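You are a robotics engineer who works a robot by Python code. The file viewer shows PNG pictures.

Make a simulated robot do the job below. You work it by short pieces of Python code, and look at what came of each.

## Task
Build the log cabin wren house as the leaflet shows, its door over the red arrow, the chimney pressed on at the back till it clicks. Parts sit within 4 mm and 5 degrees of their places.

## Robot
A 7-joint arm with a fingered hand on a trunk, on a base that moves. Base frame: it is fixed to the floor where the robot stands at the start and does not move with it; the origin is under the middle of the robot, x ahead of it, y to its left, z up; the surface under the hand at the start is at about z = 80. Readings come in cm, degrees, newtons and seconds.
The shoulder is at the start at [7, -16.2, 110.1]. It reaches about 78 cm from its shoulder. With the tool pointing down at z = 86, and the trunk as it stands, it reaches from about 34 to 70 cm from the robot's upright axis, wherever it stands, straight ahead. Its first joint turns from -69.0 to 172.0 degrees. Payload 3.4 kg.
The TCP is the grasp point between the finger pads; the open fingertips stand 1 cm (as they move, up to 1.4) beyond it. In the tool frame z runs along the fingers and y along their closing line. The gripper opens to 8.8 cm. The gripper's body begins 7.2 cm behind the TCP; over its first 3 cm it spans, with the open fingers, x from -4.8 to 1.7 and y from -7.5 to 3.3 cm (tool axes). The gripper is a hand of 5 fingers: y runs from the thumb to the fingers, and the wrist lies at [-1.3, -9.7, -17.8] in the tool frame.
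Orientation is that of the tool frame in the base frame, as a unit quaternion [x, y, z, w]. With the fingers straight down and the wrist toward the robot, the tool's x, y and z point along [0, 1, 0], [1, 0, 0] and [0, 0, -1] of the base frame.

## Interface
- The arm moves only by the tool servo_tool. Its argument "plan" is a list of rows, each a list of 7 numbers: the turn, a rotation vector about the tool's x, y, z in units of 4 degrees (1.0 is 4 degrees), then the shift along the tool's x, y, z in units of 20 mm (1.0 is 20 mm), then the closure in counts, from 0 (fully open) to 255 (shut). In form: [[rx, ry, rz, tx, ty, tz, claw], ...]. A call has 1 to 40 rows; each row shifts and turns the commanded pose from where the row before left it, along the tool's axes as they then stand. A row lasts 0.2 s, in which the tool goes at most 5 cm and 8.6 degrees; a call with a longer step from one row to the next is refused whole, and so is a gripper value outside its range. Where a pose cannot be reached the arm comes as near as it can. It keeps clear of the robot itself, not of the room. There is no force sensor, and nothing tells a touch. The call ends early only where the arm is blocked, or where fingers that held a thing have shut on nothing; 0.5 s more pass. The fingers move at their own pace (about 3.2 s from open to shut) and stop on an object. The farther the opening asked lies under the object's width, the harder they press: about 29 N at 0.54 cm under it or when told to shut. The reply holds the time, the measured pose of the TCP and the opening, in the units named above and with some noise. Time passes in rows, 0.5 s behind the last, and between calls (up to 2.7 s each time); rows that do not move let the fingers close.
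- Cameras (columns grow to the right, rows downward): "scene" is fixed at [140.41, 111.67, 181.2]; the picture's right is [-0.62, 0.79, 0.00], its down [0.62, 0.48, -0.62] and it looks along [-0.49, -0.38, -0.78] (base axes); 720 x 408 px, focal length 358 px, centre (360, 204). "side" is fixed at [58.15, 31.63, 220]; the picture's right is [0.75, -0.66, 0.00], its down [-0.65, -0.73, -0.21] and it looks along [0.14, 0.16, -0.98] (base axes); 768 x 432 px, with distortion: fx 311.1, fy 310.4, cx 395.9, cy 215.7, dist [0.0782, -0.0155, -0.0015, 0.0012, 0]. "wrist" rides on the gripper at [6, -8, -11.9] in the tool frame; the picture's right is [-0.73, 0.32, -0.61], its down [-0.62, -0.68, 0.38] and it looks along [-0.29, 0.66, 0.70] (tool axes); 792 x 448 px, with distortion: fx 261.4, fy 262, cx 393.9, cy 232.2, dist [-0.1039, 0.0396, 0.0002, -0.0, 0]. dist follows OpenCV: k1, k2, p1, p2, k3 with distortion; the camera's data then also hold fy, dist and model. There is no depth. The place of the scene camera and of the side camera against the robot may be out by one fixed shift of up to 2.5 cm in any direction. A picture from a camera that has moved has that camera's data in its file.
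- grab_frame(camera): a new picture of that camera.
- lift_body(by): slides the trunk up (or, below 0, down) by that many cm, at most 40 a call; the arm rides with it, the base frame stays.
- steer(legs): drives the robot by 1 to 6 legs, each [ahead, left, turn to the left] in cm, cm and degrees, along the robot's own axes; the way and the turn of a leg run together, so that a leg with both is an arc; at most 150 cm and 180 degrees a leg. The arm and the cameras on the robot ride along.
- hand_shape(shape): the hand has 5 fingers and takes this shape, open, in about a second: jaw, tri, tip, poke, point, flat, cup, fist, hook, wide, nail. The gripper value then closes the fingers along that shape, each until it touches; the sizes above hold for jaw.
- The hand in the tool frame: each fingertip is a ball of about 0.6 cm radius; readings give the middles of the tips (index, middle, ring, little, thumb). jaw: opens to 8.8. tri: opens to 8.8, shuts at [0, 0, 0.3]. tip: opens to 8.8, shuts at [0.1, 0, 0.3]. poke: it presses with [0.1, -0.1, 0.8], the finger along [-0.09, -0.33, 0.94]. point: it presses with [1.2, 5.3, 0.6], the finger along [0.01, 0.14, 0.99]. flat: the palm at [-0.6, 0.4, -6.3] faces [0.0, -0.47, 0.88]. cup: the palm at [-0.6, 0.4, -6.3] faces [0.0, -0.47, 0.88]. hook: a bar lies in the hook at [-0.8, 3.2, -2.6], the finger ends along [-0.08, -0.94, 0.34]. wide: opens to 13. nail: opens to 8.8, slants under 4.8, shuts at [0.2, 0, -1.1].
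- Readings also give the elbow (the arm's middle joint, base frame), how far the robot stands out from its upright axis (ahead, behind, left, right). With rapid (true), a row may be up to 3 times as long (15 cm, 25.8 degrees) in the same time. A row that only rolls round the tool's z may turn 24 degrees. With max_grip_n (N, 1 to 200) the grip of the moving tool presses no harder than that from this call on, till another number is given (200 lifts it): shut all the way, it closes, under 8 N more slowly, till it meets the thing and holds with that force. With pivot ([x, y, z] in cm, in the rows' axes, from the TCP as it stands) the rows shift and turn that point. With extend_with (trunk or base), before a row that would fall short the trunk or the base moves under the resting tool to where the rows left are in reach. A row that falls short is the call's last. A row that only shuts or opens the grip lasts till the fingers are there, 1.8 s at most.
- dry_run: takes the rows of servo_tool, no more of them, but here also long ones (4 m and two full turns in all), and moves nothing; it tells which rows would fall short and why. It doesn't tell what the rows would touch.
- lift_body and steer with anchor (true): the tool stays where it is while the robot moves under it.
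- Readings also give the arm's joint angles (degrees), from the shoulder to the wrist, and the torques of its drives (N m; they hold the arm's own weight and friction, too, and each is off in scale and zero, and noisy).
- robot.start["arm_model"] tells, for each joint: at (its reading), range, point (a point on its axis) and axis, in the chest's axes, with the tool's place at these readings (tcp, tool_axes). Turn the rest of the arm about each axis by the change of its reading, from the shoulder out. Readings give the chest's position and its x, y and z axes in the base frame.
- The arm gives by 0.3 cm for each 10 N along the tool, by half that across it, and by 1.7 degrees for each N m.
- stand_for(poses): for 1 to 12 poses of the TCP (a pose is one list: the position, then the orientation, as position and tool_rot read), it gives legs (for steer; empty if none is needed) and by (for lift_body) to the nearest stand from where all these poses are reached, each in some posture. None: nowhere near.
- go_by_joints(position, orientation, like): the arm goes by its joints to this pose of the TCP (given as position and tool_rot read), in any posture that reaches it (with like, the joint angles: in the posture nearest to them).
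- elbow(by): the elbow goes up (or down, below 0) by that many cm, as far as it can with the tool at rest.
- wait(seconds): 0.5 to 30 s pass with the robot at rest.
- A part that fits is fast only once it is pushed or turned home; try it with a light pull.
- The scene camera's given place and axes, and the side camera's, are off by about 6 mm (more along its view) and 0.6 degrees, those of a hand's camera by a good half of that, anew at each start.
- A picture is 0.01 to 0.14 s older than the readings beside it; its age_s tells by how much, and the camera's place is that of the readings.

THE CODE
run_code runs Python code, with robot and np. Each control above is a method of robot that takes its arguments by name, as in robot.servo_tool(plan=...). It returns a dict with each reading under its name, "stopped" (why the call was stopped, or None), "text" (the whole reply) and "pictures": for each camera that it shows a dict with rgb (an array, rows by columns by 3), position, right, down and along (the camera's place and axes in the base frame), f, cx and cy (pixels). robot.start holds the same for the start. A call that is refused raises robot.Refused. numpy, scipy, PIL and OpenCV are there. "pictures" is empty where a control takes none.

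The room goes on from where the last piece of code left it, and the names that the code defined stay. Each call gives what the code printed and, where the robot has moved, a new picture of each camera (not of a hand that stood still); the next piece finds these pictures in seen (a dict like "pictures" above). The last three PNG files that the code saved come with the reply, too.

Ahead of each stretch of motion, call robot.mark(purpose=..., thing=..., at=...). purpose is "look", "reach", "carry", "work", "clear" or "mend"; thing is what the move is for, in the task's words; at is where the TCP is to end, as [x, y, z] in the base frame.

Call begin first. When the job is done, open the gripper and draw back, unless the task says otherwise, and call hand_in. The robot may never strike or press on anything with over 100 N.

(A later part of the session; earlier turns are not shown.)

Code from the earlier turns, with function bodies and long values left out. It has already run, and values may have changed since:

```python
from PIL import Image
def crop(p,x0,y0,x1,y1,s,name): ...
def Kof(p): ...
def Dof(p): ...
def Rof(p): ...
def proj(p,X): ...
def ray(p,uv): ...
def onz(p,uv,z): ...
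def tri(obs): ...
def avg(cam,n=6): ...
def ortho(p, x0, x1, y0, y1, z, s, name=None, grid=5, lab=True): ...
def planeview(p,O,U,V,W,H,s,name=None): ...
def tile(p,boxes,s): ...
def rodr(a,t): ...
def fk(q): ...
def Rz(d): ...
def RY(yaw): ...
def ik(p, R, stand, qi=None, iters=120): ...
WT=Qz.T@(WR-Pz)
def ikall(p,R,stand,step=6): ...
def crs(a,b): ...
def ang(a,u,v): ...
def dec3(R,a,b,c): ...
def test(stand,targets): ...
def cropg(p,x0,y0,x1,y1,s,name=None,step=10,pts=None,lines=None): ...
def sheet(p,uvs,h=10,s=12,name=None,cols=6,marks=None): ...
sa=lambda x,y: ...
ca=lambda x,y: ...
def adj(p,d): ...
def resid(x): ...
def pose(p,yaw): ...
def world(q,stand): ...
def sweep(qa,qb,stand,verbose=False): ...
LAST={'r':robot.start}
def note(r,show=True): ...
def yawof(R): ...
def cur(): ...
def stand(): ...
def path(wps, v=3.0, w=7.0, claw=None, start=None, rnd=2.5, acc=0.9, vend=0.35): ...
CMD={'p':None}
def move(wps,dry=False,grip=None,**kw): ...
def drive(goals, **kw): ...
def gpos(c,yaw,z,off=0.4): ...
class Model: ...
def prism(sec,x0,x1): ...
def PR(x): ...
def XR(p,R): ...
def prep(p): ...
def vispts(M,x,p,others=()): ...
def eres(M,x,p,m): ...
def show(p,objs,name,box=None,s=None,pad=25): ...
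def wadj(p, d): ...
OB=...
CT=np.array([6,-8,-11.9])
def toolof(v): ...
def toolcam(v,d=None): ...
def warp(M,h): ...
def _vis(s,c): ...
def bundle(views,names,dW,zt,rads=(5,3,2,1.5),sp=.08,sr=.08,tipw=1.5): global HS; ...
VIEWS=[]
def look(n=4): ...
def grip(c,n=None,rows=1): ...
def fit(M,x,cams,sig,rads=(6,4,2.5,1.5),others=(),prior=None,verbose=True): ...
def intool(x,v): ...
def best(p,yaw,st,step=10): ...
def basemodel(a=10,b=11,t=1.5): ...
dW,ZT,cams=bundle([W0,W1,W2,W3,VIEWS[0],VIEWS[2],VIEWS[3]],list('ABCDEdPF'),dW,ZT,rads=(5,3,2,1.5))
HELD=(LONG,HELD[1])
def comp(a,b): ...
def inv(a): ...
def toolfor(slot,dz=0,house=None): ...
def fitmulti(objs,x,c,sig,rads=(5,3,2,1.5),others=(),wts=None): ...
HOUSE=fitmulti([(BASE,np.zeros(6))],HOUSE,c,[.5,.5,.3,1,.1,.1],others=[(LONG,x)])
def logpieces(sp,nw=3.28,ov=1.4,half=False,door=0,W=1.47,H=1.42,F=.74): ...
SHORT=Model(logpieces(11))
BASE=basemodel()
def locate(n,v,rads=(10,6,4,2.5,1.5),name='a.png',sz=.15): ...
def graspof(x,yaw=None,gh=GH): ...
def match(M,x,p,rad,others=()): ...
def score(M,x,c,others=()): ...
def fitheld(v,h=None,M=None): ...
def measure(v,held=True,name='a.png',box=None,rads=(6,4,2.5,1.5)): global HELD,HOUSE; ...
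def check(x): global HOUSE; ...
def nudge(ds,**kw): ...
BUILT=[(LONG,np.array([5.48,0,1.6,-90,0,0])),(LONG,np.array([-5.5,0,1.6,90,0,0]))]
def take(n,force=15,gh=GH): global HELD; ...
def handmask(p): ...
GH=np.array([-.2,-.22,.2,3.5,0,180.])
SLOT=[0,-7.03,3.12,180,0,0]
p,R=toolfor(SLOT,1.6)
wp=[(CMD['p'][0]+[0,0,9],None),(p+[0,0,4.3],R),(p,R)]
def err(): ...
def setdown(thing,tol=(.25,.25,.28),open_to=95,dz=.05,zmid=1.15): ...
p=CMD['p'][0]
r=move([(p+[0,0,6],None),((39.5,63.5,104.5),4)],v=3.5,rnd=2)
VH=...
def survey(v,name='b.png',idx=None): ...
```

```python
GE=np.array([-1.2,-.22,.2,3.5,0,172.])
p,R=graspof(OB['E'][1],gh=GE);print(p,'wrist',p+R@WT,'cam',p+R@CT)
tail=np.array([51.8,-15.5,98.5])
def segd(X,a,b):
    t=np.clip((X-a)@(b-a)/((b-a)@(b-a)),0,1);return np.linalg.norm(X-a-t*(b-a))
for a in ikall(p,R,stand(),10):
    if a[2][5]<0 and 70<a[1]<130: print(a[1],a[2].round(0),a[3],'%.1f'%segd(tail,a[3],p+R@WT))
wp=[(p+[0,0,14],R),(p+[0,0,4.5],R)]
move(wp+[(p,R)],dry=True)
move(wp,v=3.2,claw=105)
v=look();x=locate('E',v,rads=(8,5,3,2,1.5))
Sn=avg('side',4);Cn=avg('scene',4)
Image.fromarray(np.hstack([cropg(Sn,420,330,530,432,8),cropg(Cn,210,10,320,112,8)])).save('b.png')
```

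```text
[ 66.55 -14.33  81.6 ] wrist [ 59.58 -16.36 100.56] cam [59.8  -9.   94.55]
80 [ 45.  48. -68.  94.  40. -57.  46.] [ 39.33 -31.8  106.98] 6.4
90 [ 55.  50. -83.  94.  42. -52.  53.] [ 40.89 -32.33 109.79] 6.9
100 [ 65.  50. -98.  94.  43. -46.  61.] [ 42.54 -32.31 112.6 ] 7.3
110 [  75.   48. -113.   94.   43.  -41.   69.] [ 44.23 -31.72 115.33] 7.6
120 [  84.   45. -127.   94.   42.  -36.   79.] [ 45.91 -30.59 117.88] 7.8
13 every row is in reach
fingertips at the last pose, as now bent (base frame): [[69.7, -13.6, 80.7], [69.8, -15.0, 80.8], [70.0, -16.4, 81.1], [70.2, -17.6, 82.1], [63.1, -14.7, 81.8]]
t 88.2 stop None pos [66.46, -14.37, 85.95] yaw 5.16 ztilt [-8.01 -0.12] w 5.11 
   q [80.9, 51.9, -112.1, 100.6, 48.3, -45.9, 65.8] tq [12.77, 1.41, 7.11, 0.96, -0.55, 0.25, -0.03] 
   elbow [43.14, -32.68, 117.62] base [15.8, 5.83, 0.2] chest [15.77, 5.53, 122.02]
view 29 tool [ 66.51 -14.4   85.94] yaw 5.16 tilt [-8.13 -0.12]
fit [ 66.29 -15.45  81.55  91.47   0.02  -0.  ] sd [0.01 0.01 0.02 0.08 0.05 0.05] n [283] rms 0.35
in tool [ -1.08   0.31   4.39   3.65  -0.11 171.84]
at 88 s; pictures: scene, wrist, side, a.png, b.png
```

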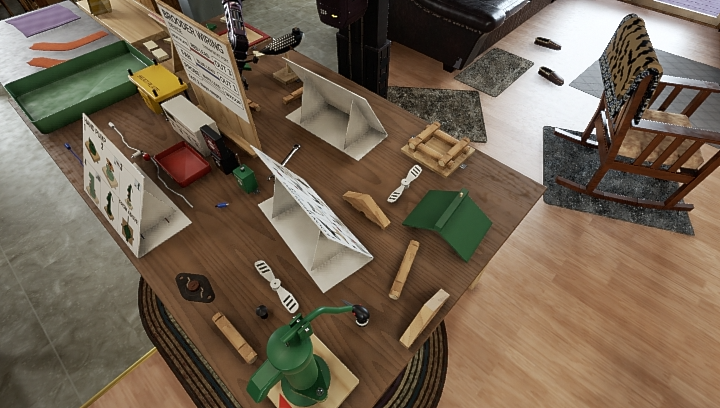

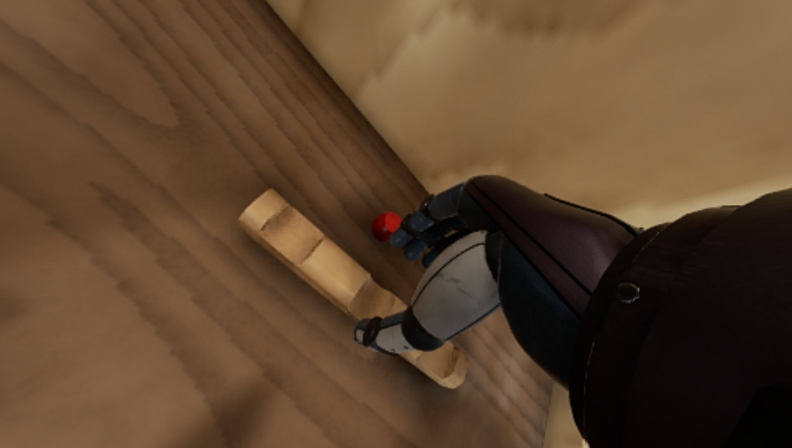

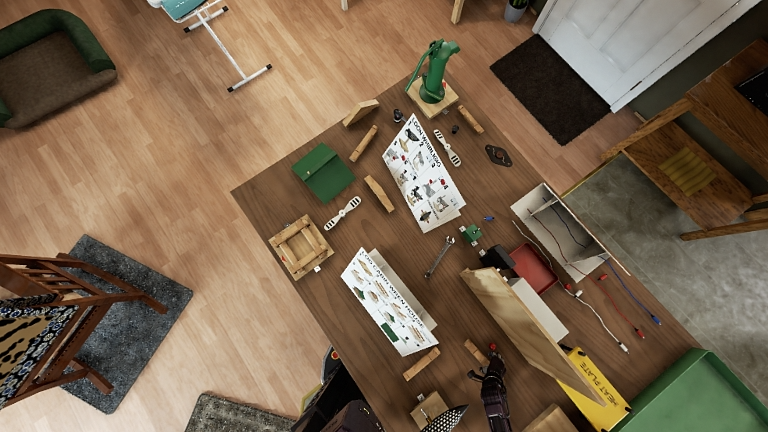

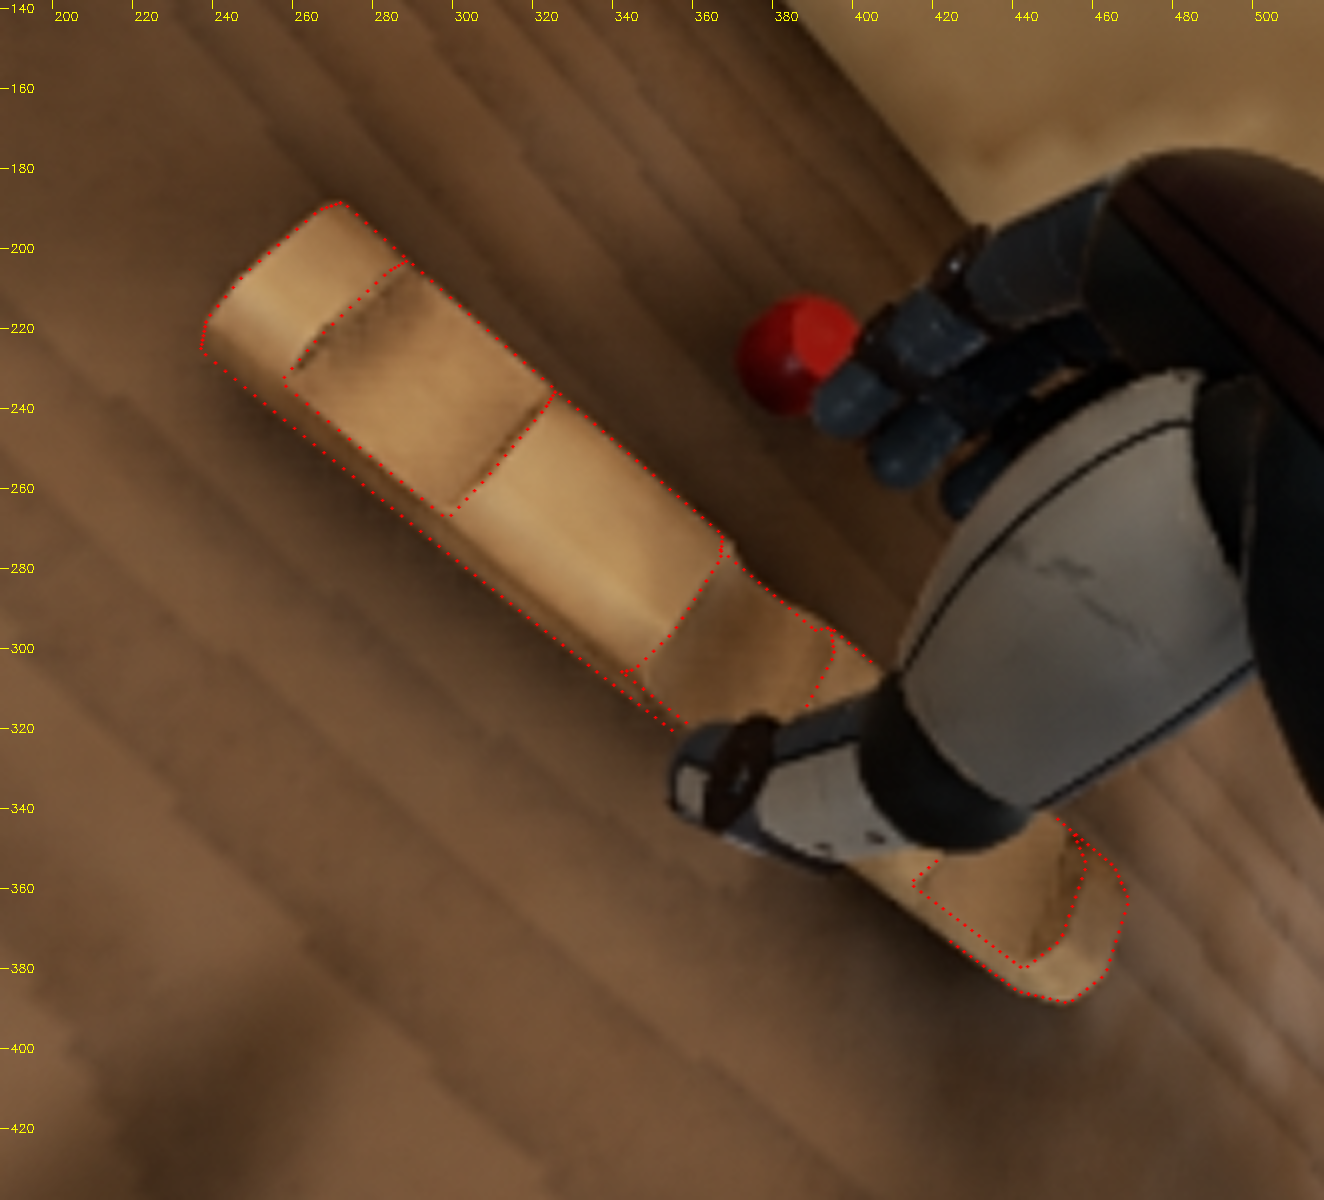

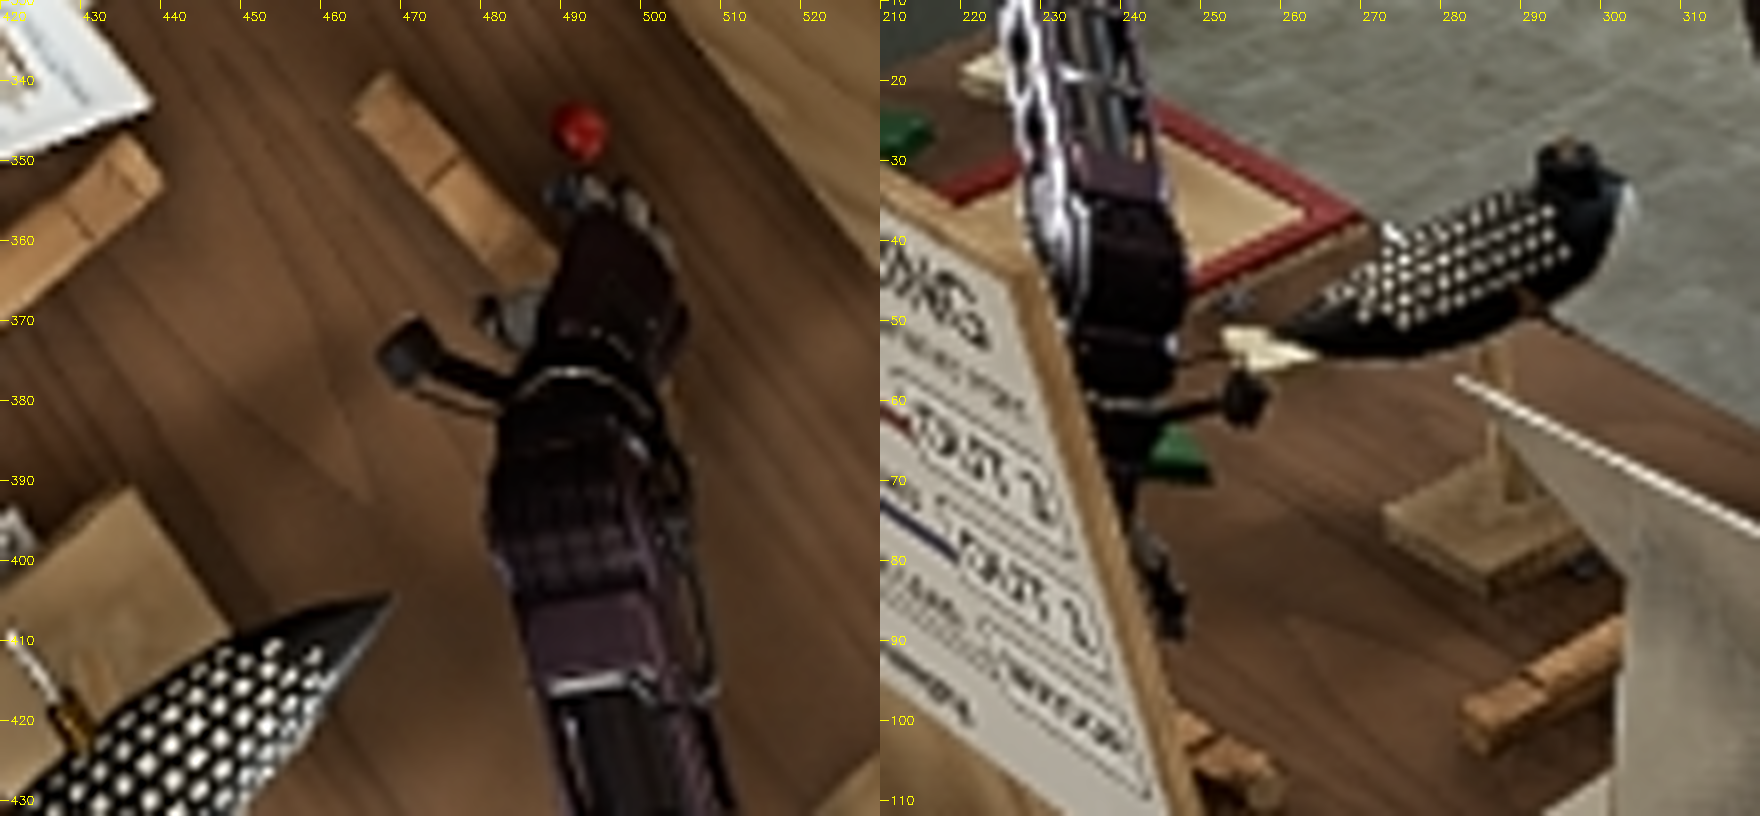

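```python
def doorpieces():
    ps=logpieces(14,door=2.8)[:-1];W=1.47;F=.74;bot=[(.78,-1.42),(-.78,-1.42),(-W,-F),(W,-F)]
    xs=[-1.4,-1.0,-.5,.5,1.0,1.4];zs=[.74,.5,.17,.17,.5,.74]
    for i in range(5): ps.append(np.array([(xs[j],y,z) for j in (i,i+1) for y,z in bot+[(W,zs[j]),(-W,zs[j])]]))
    return ps
DOOR=Model(doorpieces());OB['E'][0]=DOOR
def take(n,force=15,gh=GH,minsc=100):
    global HELD
    M,x=OB[n];p,R=graspof(x,gh=gh)
    r=move([(p+[0,0,2.5],R),(p,R)],v=1.8,rnd=1.0)
    v=look();x=fit(M,x,wadj(v,dW),[2,2,.15,5,.05,.05]);h=XR(*intool(x,v));print('in tool',h)
    sc=score(M,x,wadj(v,dW))
    if r['stopped'] or np.abs(h[:3]-gh[:3]).max()>.45 or sc<minsc:
        print('NOT GRIPPED',sc);show(wadj(v,dW),[(M,x)],'a.png');return False
    grip(255,force)
    if abs(h[3])>90: h=comp(h,[0,0,0,180,0,0])
    v=look();HELD=(M,fitheld(v,h,M))
    show(toolcam(v),[HELD],'b.png',pad=30)
    return 1.5<LAST['r']['gripper_width']<3.1
GE=np.array([-1.1,-.25,.05,3.5,0,176.])
ok=take('E',gh=GE)
```

```text
t 89.4 stop None pos [66.44, -14.25, 81.76] yaw 5.03 ztilt [-3.96 -0.25] w 5.11 
   q [72.3, 50.6, -110.0, 97.7, 34.3, -42.7, 74.0] tq [12.04, 2.28, 7.16, 1.65, -0.57, 0.04, 0.0] 
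   elbow [42.95, -32.37, 114.31] base [15.8, 5.83, 0.2] chest [15.77, 5.52, 122.02]
view 30 tool [ 66.54 -14.28  81.72] yaw 5.15 tilt [-4.15 -0.37]
fit [ 66.38 -15.44  81.58  91.61   0.06   0.01] sd [0.01 0.01 0.02 0.06 0.05 0.05] n [260] rms 0.33
in tool [ -1.14  -0.25   0.15   3.54   0.19 175.84]
t 91.6 stop None pos [66.54, -14.25, 82.11] yaw 4.87 ztilt [-3.72 -0.16] w 2.08 
   q [72.4, 50.8, -109.8, 98.0, 34.2, -42.7, 74.2] tq [10.84, 1.14, 4.73, 0.82, -0.16, 0.13, -0.16] 
   elbow [43.03, -32.42, 114.61] base [15.8, 5.83, 0.2] chest [15.54, 5.54, 121.93]
   tips [[0.56, 1.47, 0.33], [-0.92, 1.41, 0.3], [-2.25, 1.2, -0.01], [-3.51, 1.33, -1.0], [0.04, -1.69, 0.08]]
view 31 tool [ 66.48 -14.24  81.85] yaw 4.98 tilt [-3.85 -0.01]
  held 118 [ -1.08  -0.38   0.25   4.61  -0.23 171.51]
  held 113 [ -1.09  -0.32   0.21   7.92   0.68 174.62]
  held 112 [ -1.08  -0.33   0.19   7.89   0.73 174.33]
at 92 s; pictures: scene, wrist, side, b.png
```

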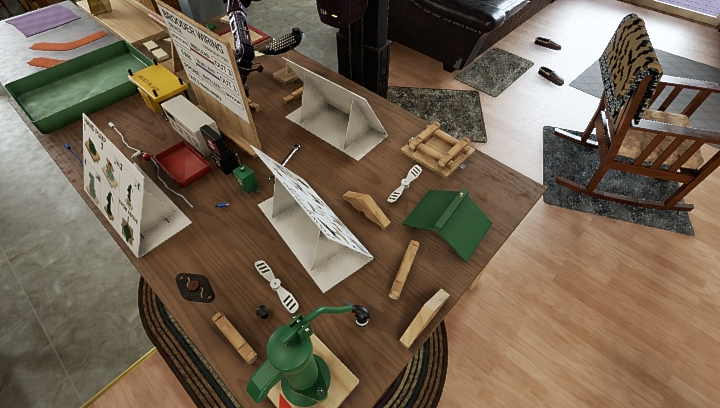

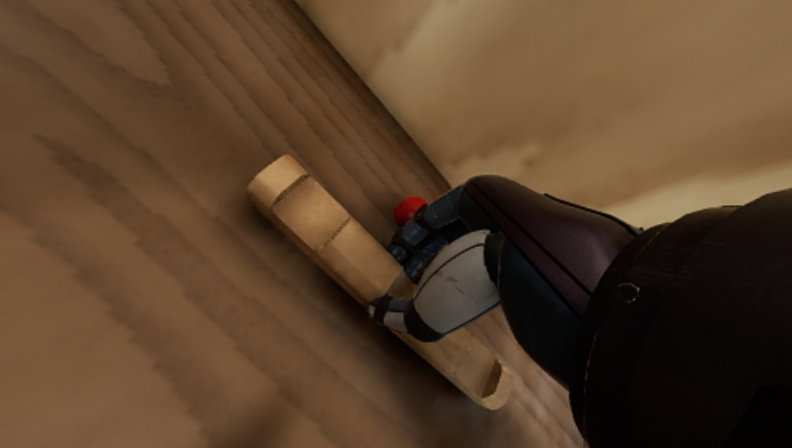

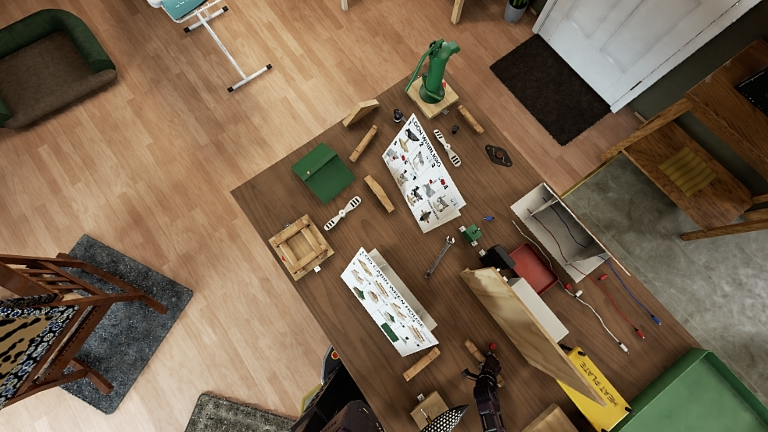

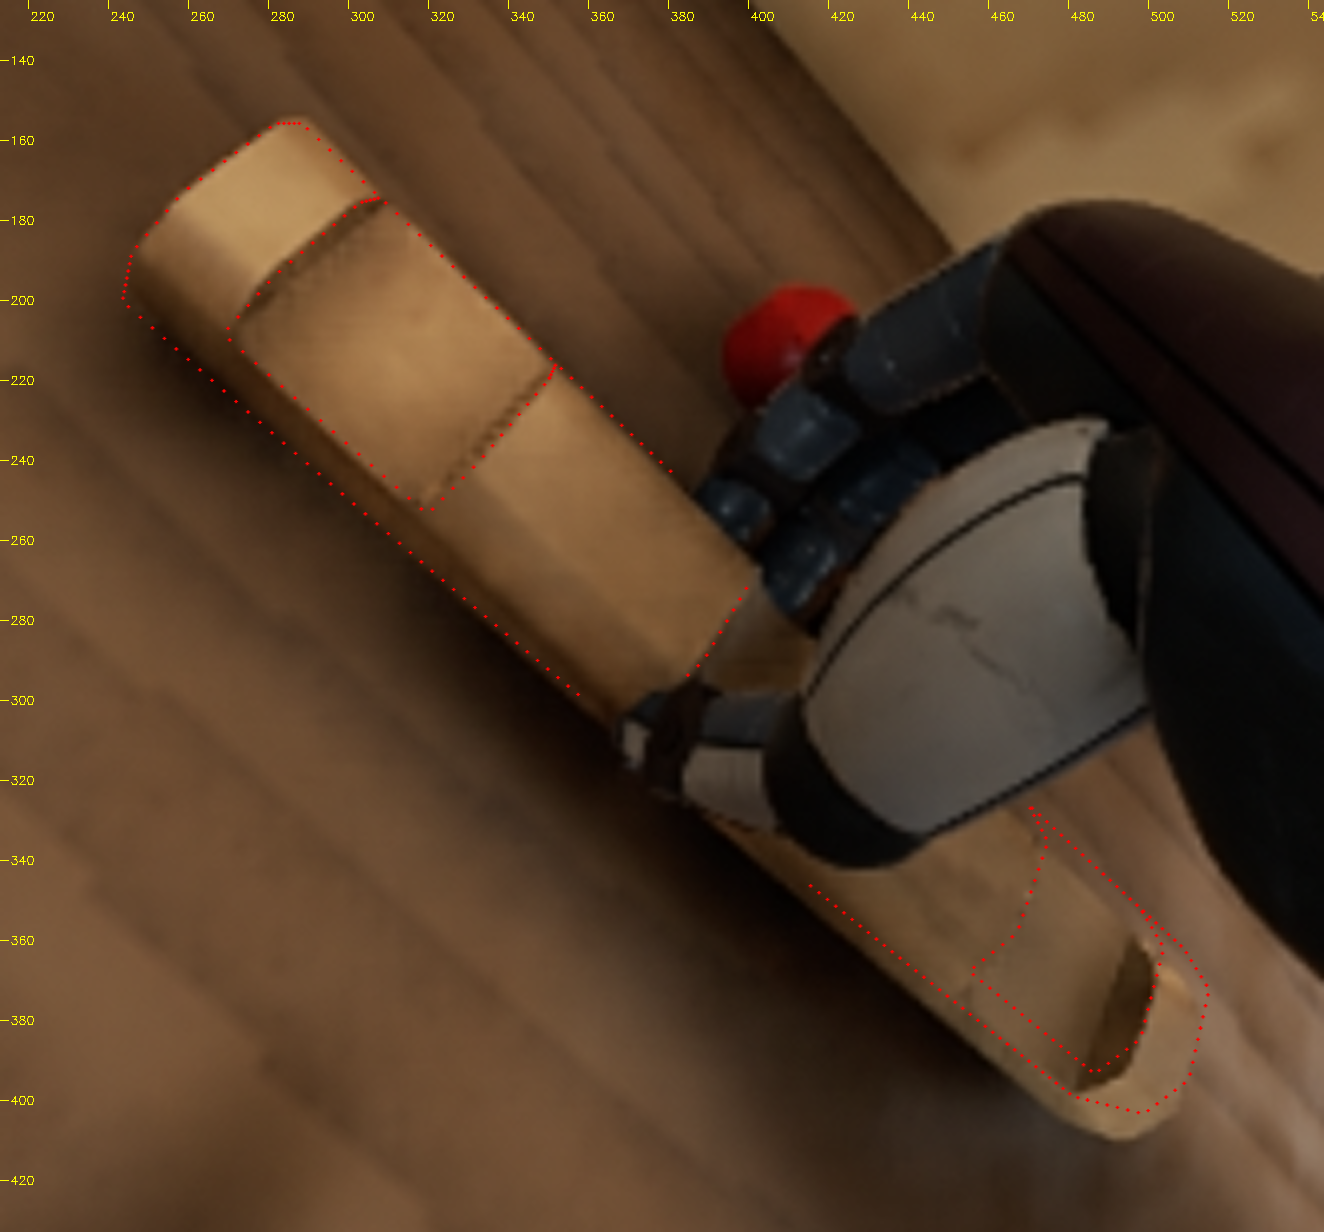

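```python
def fitheld(v,h=None,M=None,rolls=(0,-6,6)):
    M=M or HELD[0];h=HELD[1] if h is None else h;c=toolcam(v);out=[]
    for ro in rolls:
      for d in ([0,0,0],[3,0,0],[-3,0,0],[6,0,0],[0,4,0],[0,-4,0]):
        x=fit(M,np.add(h,[0,0,0]+d)+[0,0,0,0,0,ro],c,[.5,.5,.3,5,4,3],rads=(6,4,2.5,1.5,1.5),prior=np.add(h,[0,0,0,0,0,ro]),verbose=False);out.append((score(M,x,c),x))
    out.sort(key=lambda a:-a[0])
    for a in out[:3]: print('  held %.0f'%a[0],a[1])
    return out[0][1]
v=VIEWS[-1];h=fitheld(v,rolls=(0,-6,-12,-18))
show(toolcam(v),[(DOOR,h)],'a.png',pad=30)
t,Q=PR(h);print((np.array(LAST['r']['fingertips'])-t)@Q);print(comp(XR(*toolof(v)),h))
v=VIEWS[30];x=OB['E'][1];t,Q=PR(x)
im=planeview(wadj(VIEWS[3],dW),(79,78,90),(-.07,-1,0),(0,0,-1),24,11,60,'b.png')
```

```text
held 214 [ -1.07  -0.53   0.32   6.42  -0.14 167.35]
  held 214 [ -1.07  -0.54   0.32   6.41  -0.13 167.81]
  held 214 [ -1.07  -0.54   0.32   6.41  -0.12 167.64]
[[ 1.84 -1.77 -0.4 ]
 [ 0.36 -1.87 -0.4 ]
 [-0.98 -1.88 -0.08]
 [-2.22 -2.36  0.82]
 [ 0.97  1.19  0.52]]
[ 66.02 -15.34  81.56  88.56   0.24  -8.8 ]
at 92 s; pictures: a.png, b.png
```

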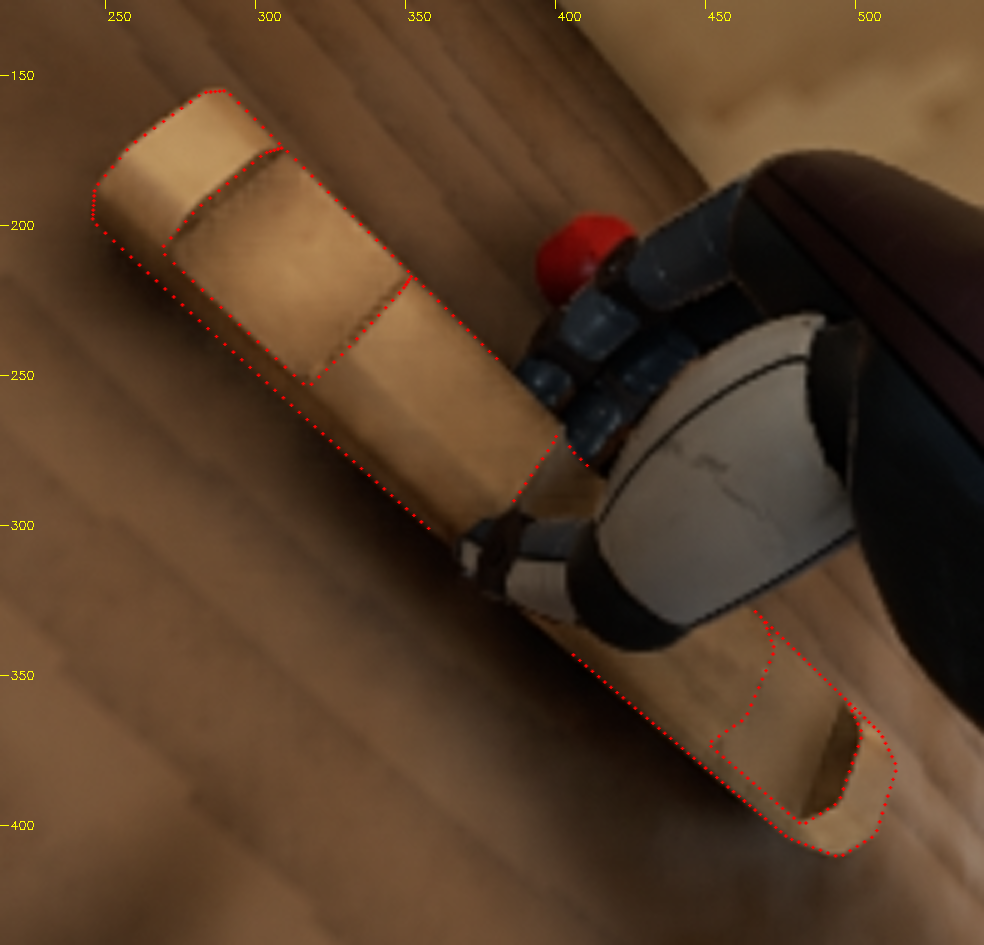

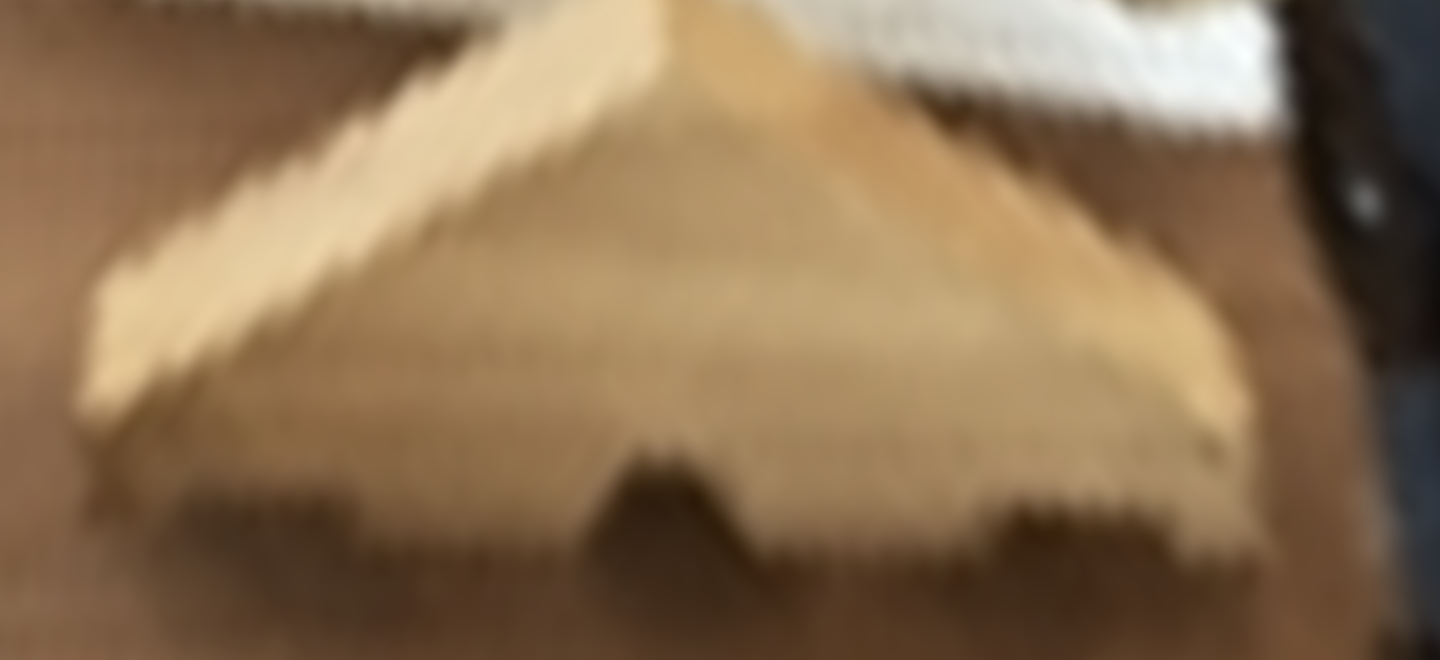

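```python
robot.mark(purpose='mend',thing='door log',at=[66.6,-17.8,81.8])
grip(108)
v=look();OB['E'][1]=np.array([66.2,-15.35,81.55,89,0,0]);x=locate('E',v,rads=(8,5,3,2,1.5));print(score(DOOR,x,wadj(v,dW)))
GE=np.array([2.35,-.1,.2,3.5,0,180.])
p,R=graspof(x,gh=GE);print(p,yawof(R),'wrist',p+R@WT)
for a in ikall(p,R,stand(),10):
    if a[2][5]<0 and 90<a[1]<130: print(a[1],a[2].round(0),a[3],'%.1f'%segd(tail,a[3],p+R@WT))
```

```text
t 93.1 stop None pos [66.36, -14.29, 81.72] yaw 4.88 ztilt [-3.97 -0.09] w 5.05 
   q [72.1, 50.7, -109.8, 97.8, 34.0, -42.7, 74.4] tq [12.92, 1.81, 6.63, 1.47, -0.51, 0.17, -0.07] 
   elbow [42.92, -32.56, 114.48] base [15.8, 5.83, 0.2] chest [15.62, 5.54, 122.07]
   tips [[0.5, 3.12, 0.27], [-1.03, 3.11, 0.31], [-2.32, 3.17, -0.03], [-3.52, 3.37, -0.98], [-0.02, -3.16, 0.24]]
view 32 tool [ 66.45 -14.18  81.79] yaw 5.02 tilt [-3.84 -0.06]
fit [ 66.07 -15.24  81.94  89.66   0.01  -0.  ] sd [0.03 0.02 0.03 0.19 0.05 0.05] n [96] rms 0.33
in tool [ -1.02  -0.47  -0.12   5.34   0.07 176.16]
31.37192556601528
[ 66.3  -17.58  82.14] 3.16254558752831 wrist [ 56.7  -19.38  99.93]
100 [ 59.  57. -94.  99.  29. -43.  68.] [ 39.27 -34.77 112.13] 6.4
110 [  72.   55. -111.   99.   27.  -39.   79.] [ 41.2  -34.36 114.92] 6.4
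120 [  82.   52. -126.   99.   23.  -36.   91.] [ 43.15 -33.37 117.54] 6.4
at 93 s; pictures: scene, wrist, side, a.png
```

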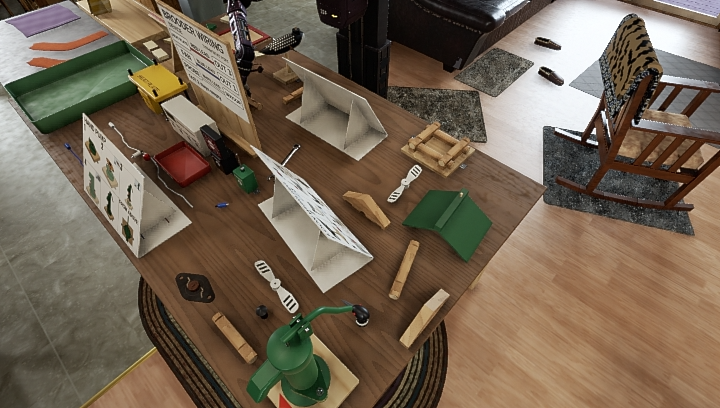

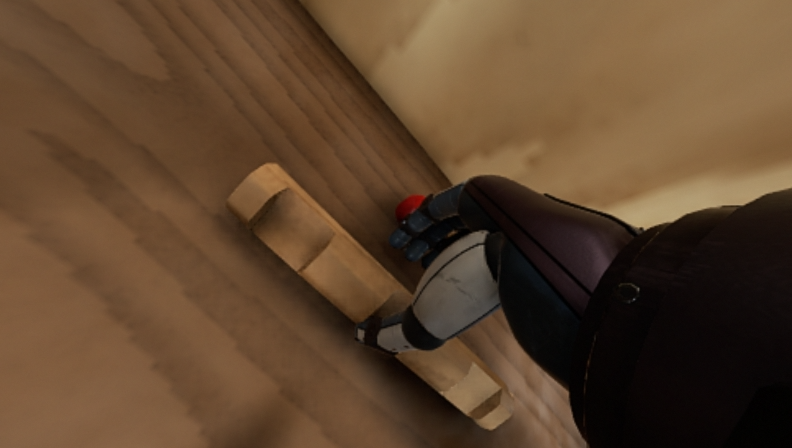

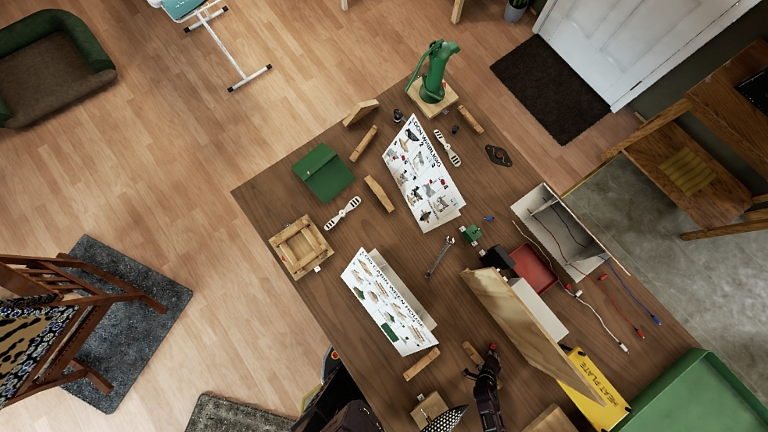

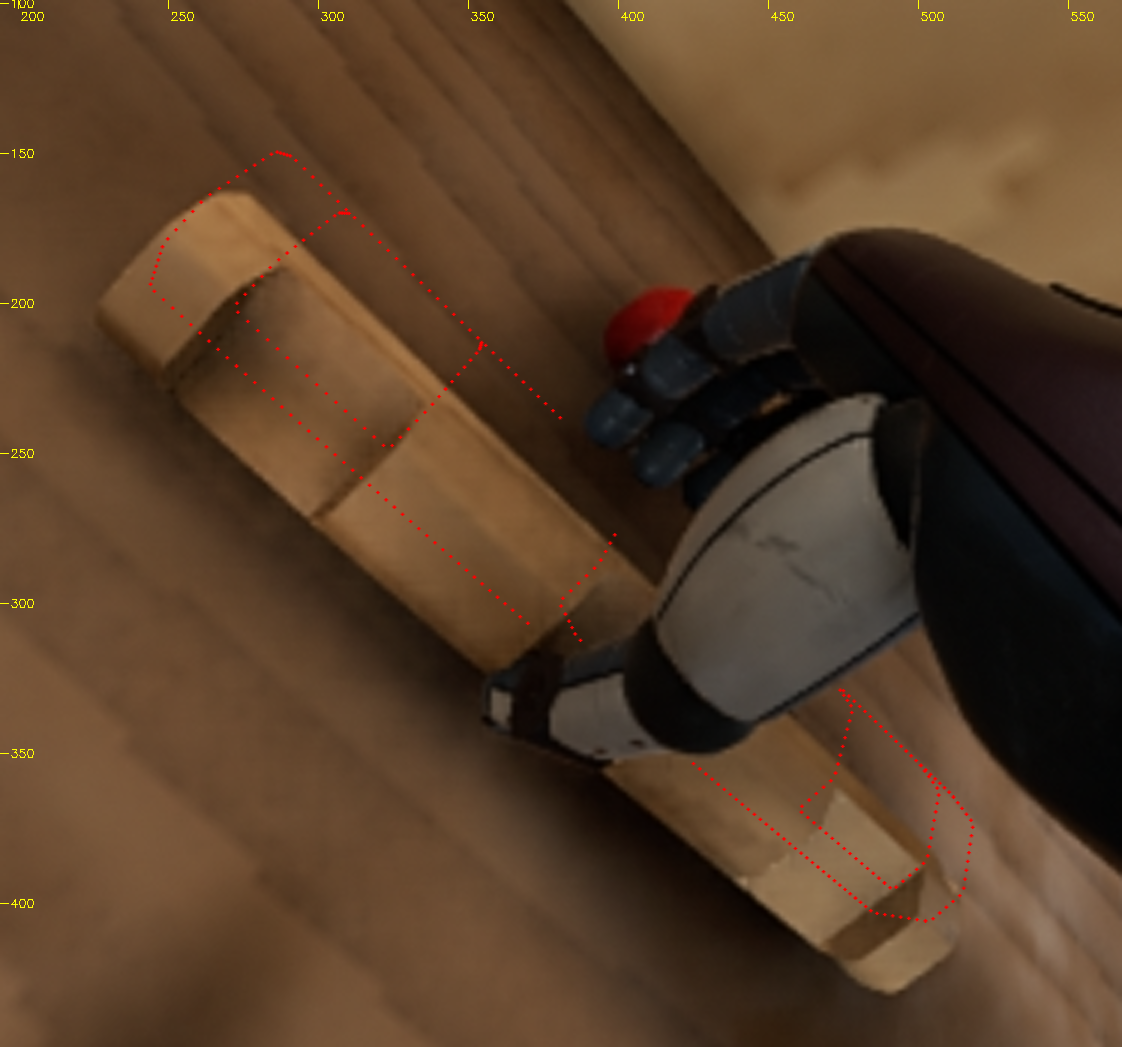

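```python
v=VIEWS[-1];c=wadj(v,dW);out=[]
for ro in (-25,-35,-45,-55):
  for xx in (64.9,65.3):
    for yw in (87,89):
        x=fit(DOOR,[xx,-15.35,81.7,yw,0,ro],c,[1,1,.2,4,.3,10],rads=(8,5,3,2,1.5),verbose=False);out.append((score(DOOR,x,c),x))
out.sort(key=lambda a:-a[0])
for a in out[:4]: print(round(a[0]),a[1])
x=out[0][1];show(c,[(DOOR,x)],'a.png',pad=30)
t,Q=intool(x,v);print((np.array(LAST['r']['fingertips'])-t)@Q)
```

```text
225 [ 64.83 -15.26  81.79  88.61   0.1  -48.65]
212 [ 64.83 -15.26  81.83  88.66   0.01 -43.38]
212 [ 64.83 -15.26  81.83  88.67   0.   -43.32]
211 [ 64.83 -15.26  81.83  88.66   0.   -43.26]
[[ 1.96 -2.69 -3.76]
 [ 0.44 -2.76 -3.92]
 [-0.84 -3.16 -3.87]
 [-2.01 -4.11 -3.55]
 [ 0.74  1.05  1.16]]
at 93 s; pictures: a.png
```

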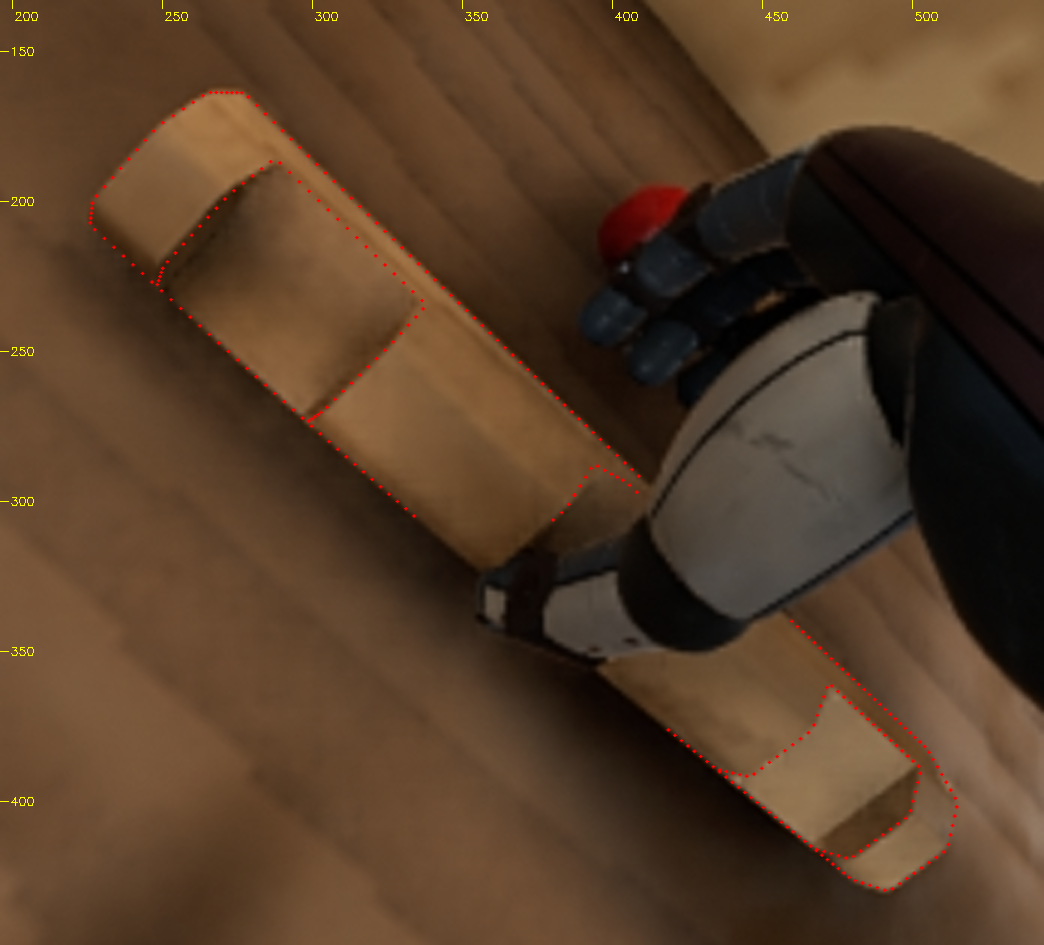

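```python
p,R=CMD['p'];th=R@np.array(LAST['r']['fingertips'][4]);print(p+th)
T=[(62.75,-15.0,82.35),(62.45,-15.6,82.7),(62.5,-17.6,82.8),(63.45,-17.6,83.1),(64.15,-17.6,83.5),(64.9,-17.6,83.72)]
robot.mark(purpose='mend',thing='door log',at=(np.array(T[-1])-th).tolist())
move([(np.array(t)-th,R) for t in T],v=.5,acc=.3,vend=.2,rnd=.2)
v=look();c=wadj(v,dW);out=[]
for xx,ro in ((66.1,0),(66.6,0),(65.7,0),(65,-45),(65.6,-45),(66.2,-45),(67.4,45)):
    for yw in (87,90,93):
        x=fit(DOOR,[xx,-15.3,81.6,yw,0,ro],c,[1,1,.2,4,.3,5],rads=(8,5,3,2,1.5),verbose=False);out.append((score(DOOR,x,c),x))
out.sort(key=lambda a:-a[0])
for a in out[:4]: print(round(a[0]),a[1])
x=out[0][1];show(c,[(DOOR,x)],'a.png',pad=30);
```

```text
[ 63.29 -14.48  81.76]
t 96.2 stop None pos [67.94, -17.38, 83.68] yaw 4.88 ztilt [-3.97 -0.09] w 5.01 
   q [77.0, 53.2, -112.4, 94.8, 41.6, -38.2, 67.1] tq [13.03, 1.26, 6.96, 0.66, -0.44, 0.14, -0.08] 
   elbow [42.88, -33.54, 116.41] base [15.8, 5.83, 0.2] chest [15.65, 5.54, 121.98]
view 33 tool [ 68.19 -17.39  83.58] yaw 4.94 tilt [-4.02 -0.08]
268 [ 66.4  -15.38  81.51  88.78   0.15  -0.12]
268 [ 66.4  -15.37  81.51  88.78   0.15  -0.14]
268 [ 66.4  -15.38  81.51  88.78   0.15  -0.14]
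256 [ 66.38 -15.37  81.51  88.82   0.11  -3.99]
at 96 s; pictures: scene, wrist, side, a.png
```

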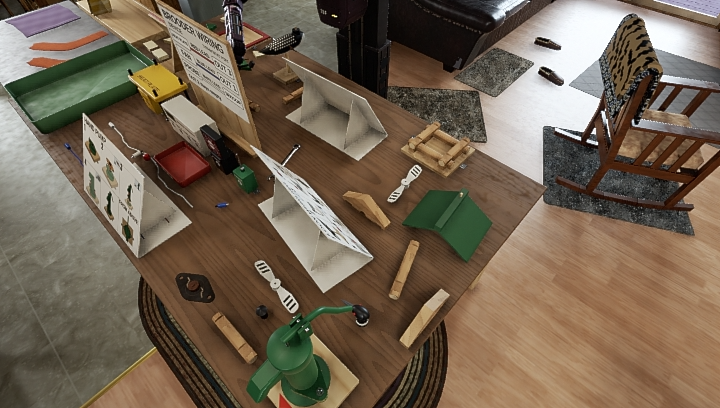

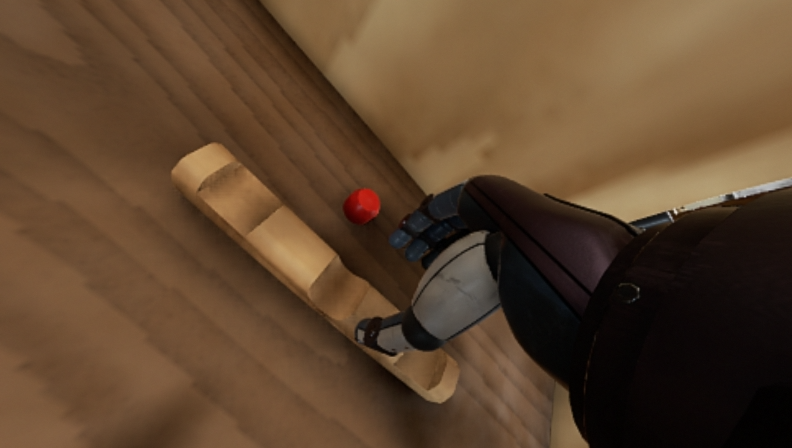

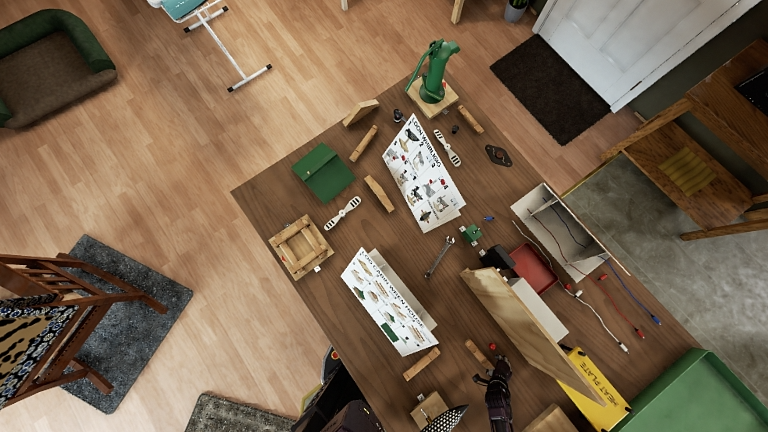

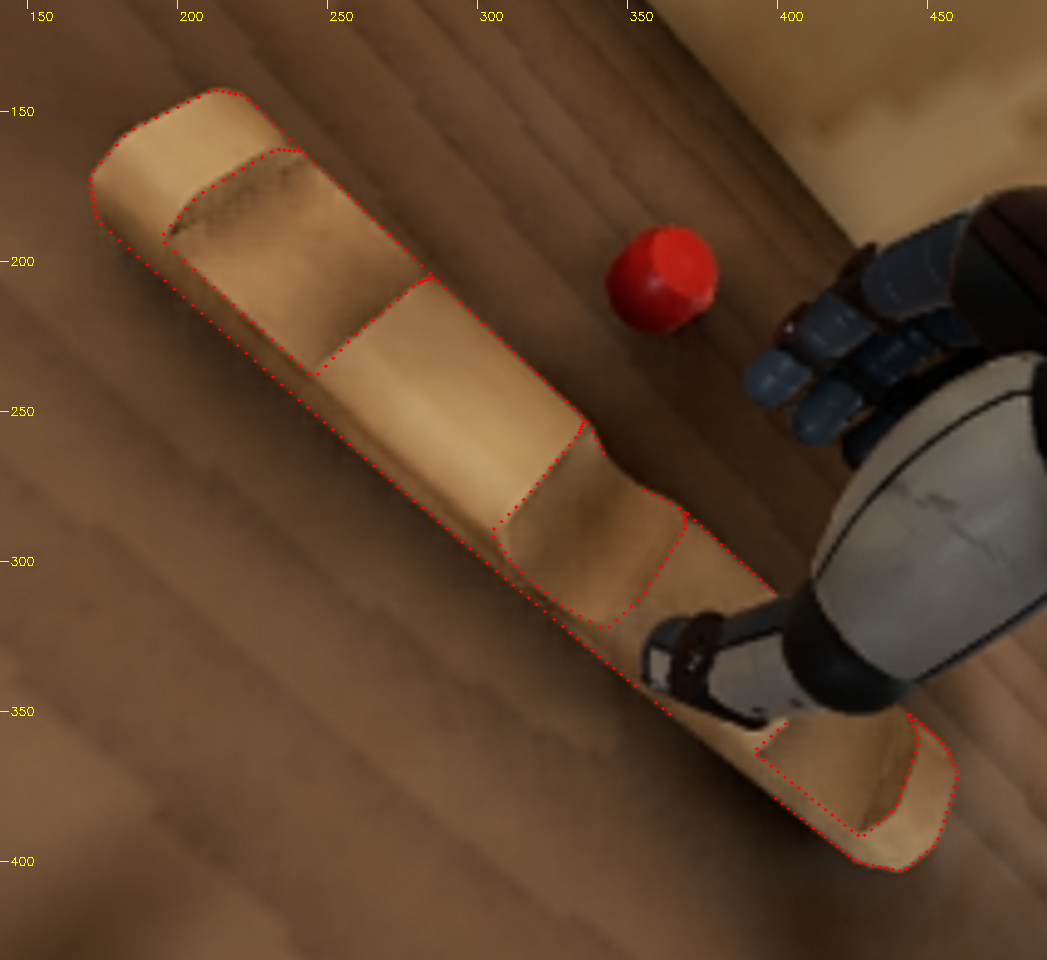

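```python
OB['E'][1]=np.r_[x[:4],0,0]
GE=np.array([2.45,-.1,.2,3.5,0,180.])
p,R=graspof(OB['E'][1],gh=GE)
robot.mark(purpose='mend',thing='door log',at=p.tolist())
r=move([(p+[0.1,0,1.6],R),(p,R)],v=1.0,rnd=.5)
v=look();x=fit(DOOR,OB['E'][1],wadj(v,dW),[2,2,.15,5,.05,.05]);h=XR(*intool(x,v));print('in tool',h)
if not r['stopped'] and np.abs(h[:3]-GE[:3]).max()<.3:
    grip(255,20);v=look();HELD=(DOOR,fitheld(v,h,DOOR))
    t,Q=PR(HELD[1]);print((np.array(LAST['r']['fingertips'])-t)@Q)
    show(toolcam(v),[HELD],'b.png',pad=30)
```

```text
t 97.3 stop None pos [66.43, -17.93, 81.69] yaw 1.94 ztilt [0.08 0.08] w 5.01 
   q [69.5, 55.6, -108.2, 98.1, 26.5, -40.2, 78.7] tq [12.0, 1.9, 7.07, 1.39, -0.56, 0.15, -0.02] 
   elbow [40.97, -34.13, 114.31] base [15.8, 5.83, 0.2] chest [15.64, 5.53, 121.98]
view 34 tool [ 66.51 -17.85  81.64] yaw 2.03 tilt [0.01 0.06]
fit [ 66.18 -15.39  81.46  88.91   0.03   0.  ] sd [0.01 0.01 0.01 0.06 0.05 0.05] n [261] rms 0.33
in tool [   2.47   -0.24    0.18    3.12   -0.09 -179.99]
t 99.2 stop None pos [66.44, -17.93, 81.72] yaw 1.94 ztilt [0.16 0.16] w 2.14 
   q [69.5, 55.6, -108.2, 98.1, 26.5, -40.2, 78.7] tq [11.8, 1.97, 6.83, 1.39, -0.5, 0.16, -0.05] 
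   elbow [40.97, -34.13, 114.31] base [15.8, 5.83, 0.2] chest [15.63, 5.53, 121.98]
   tips [[0.34, 1.89, 0.38], [-0.86, 1.56, 0.4], [-2.4, 1.42, 0.09], [-3.55, 1.31, -1.01], [0.19, -1.95, 0.26]]
view 35 tool [ 66.52 -17.84  81.67] yaw 2.05 tilt [0.04 0.07]
  held 205 [   2.54    0.17    0.18    8.08   -0.31 -180.1 ]
  held 132 [   2.56    0.01    0.23    8.88   -0.18 -199.5 ]
  held 115 [   2.56   -0.06    0.23    6.05   -0.31 -193.71]
[[-1.93 -2.02 -0.21]
 [-3.17 -1.86 -0.24]
 [-4.71 -1.94  0.07]
 [-5.87 -1.99  1.16]
 [-2.62  1.77 -0.09]]
at 99 s; pictures: scene, wrist, side, b.png
```

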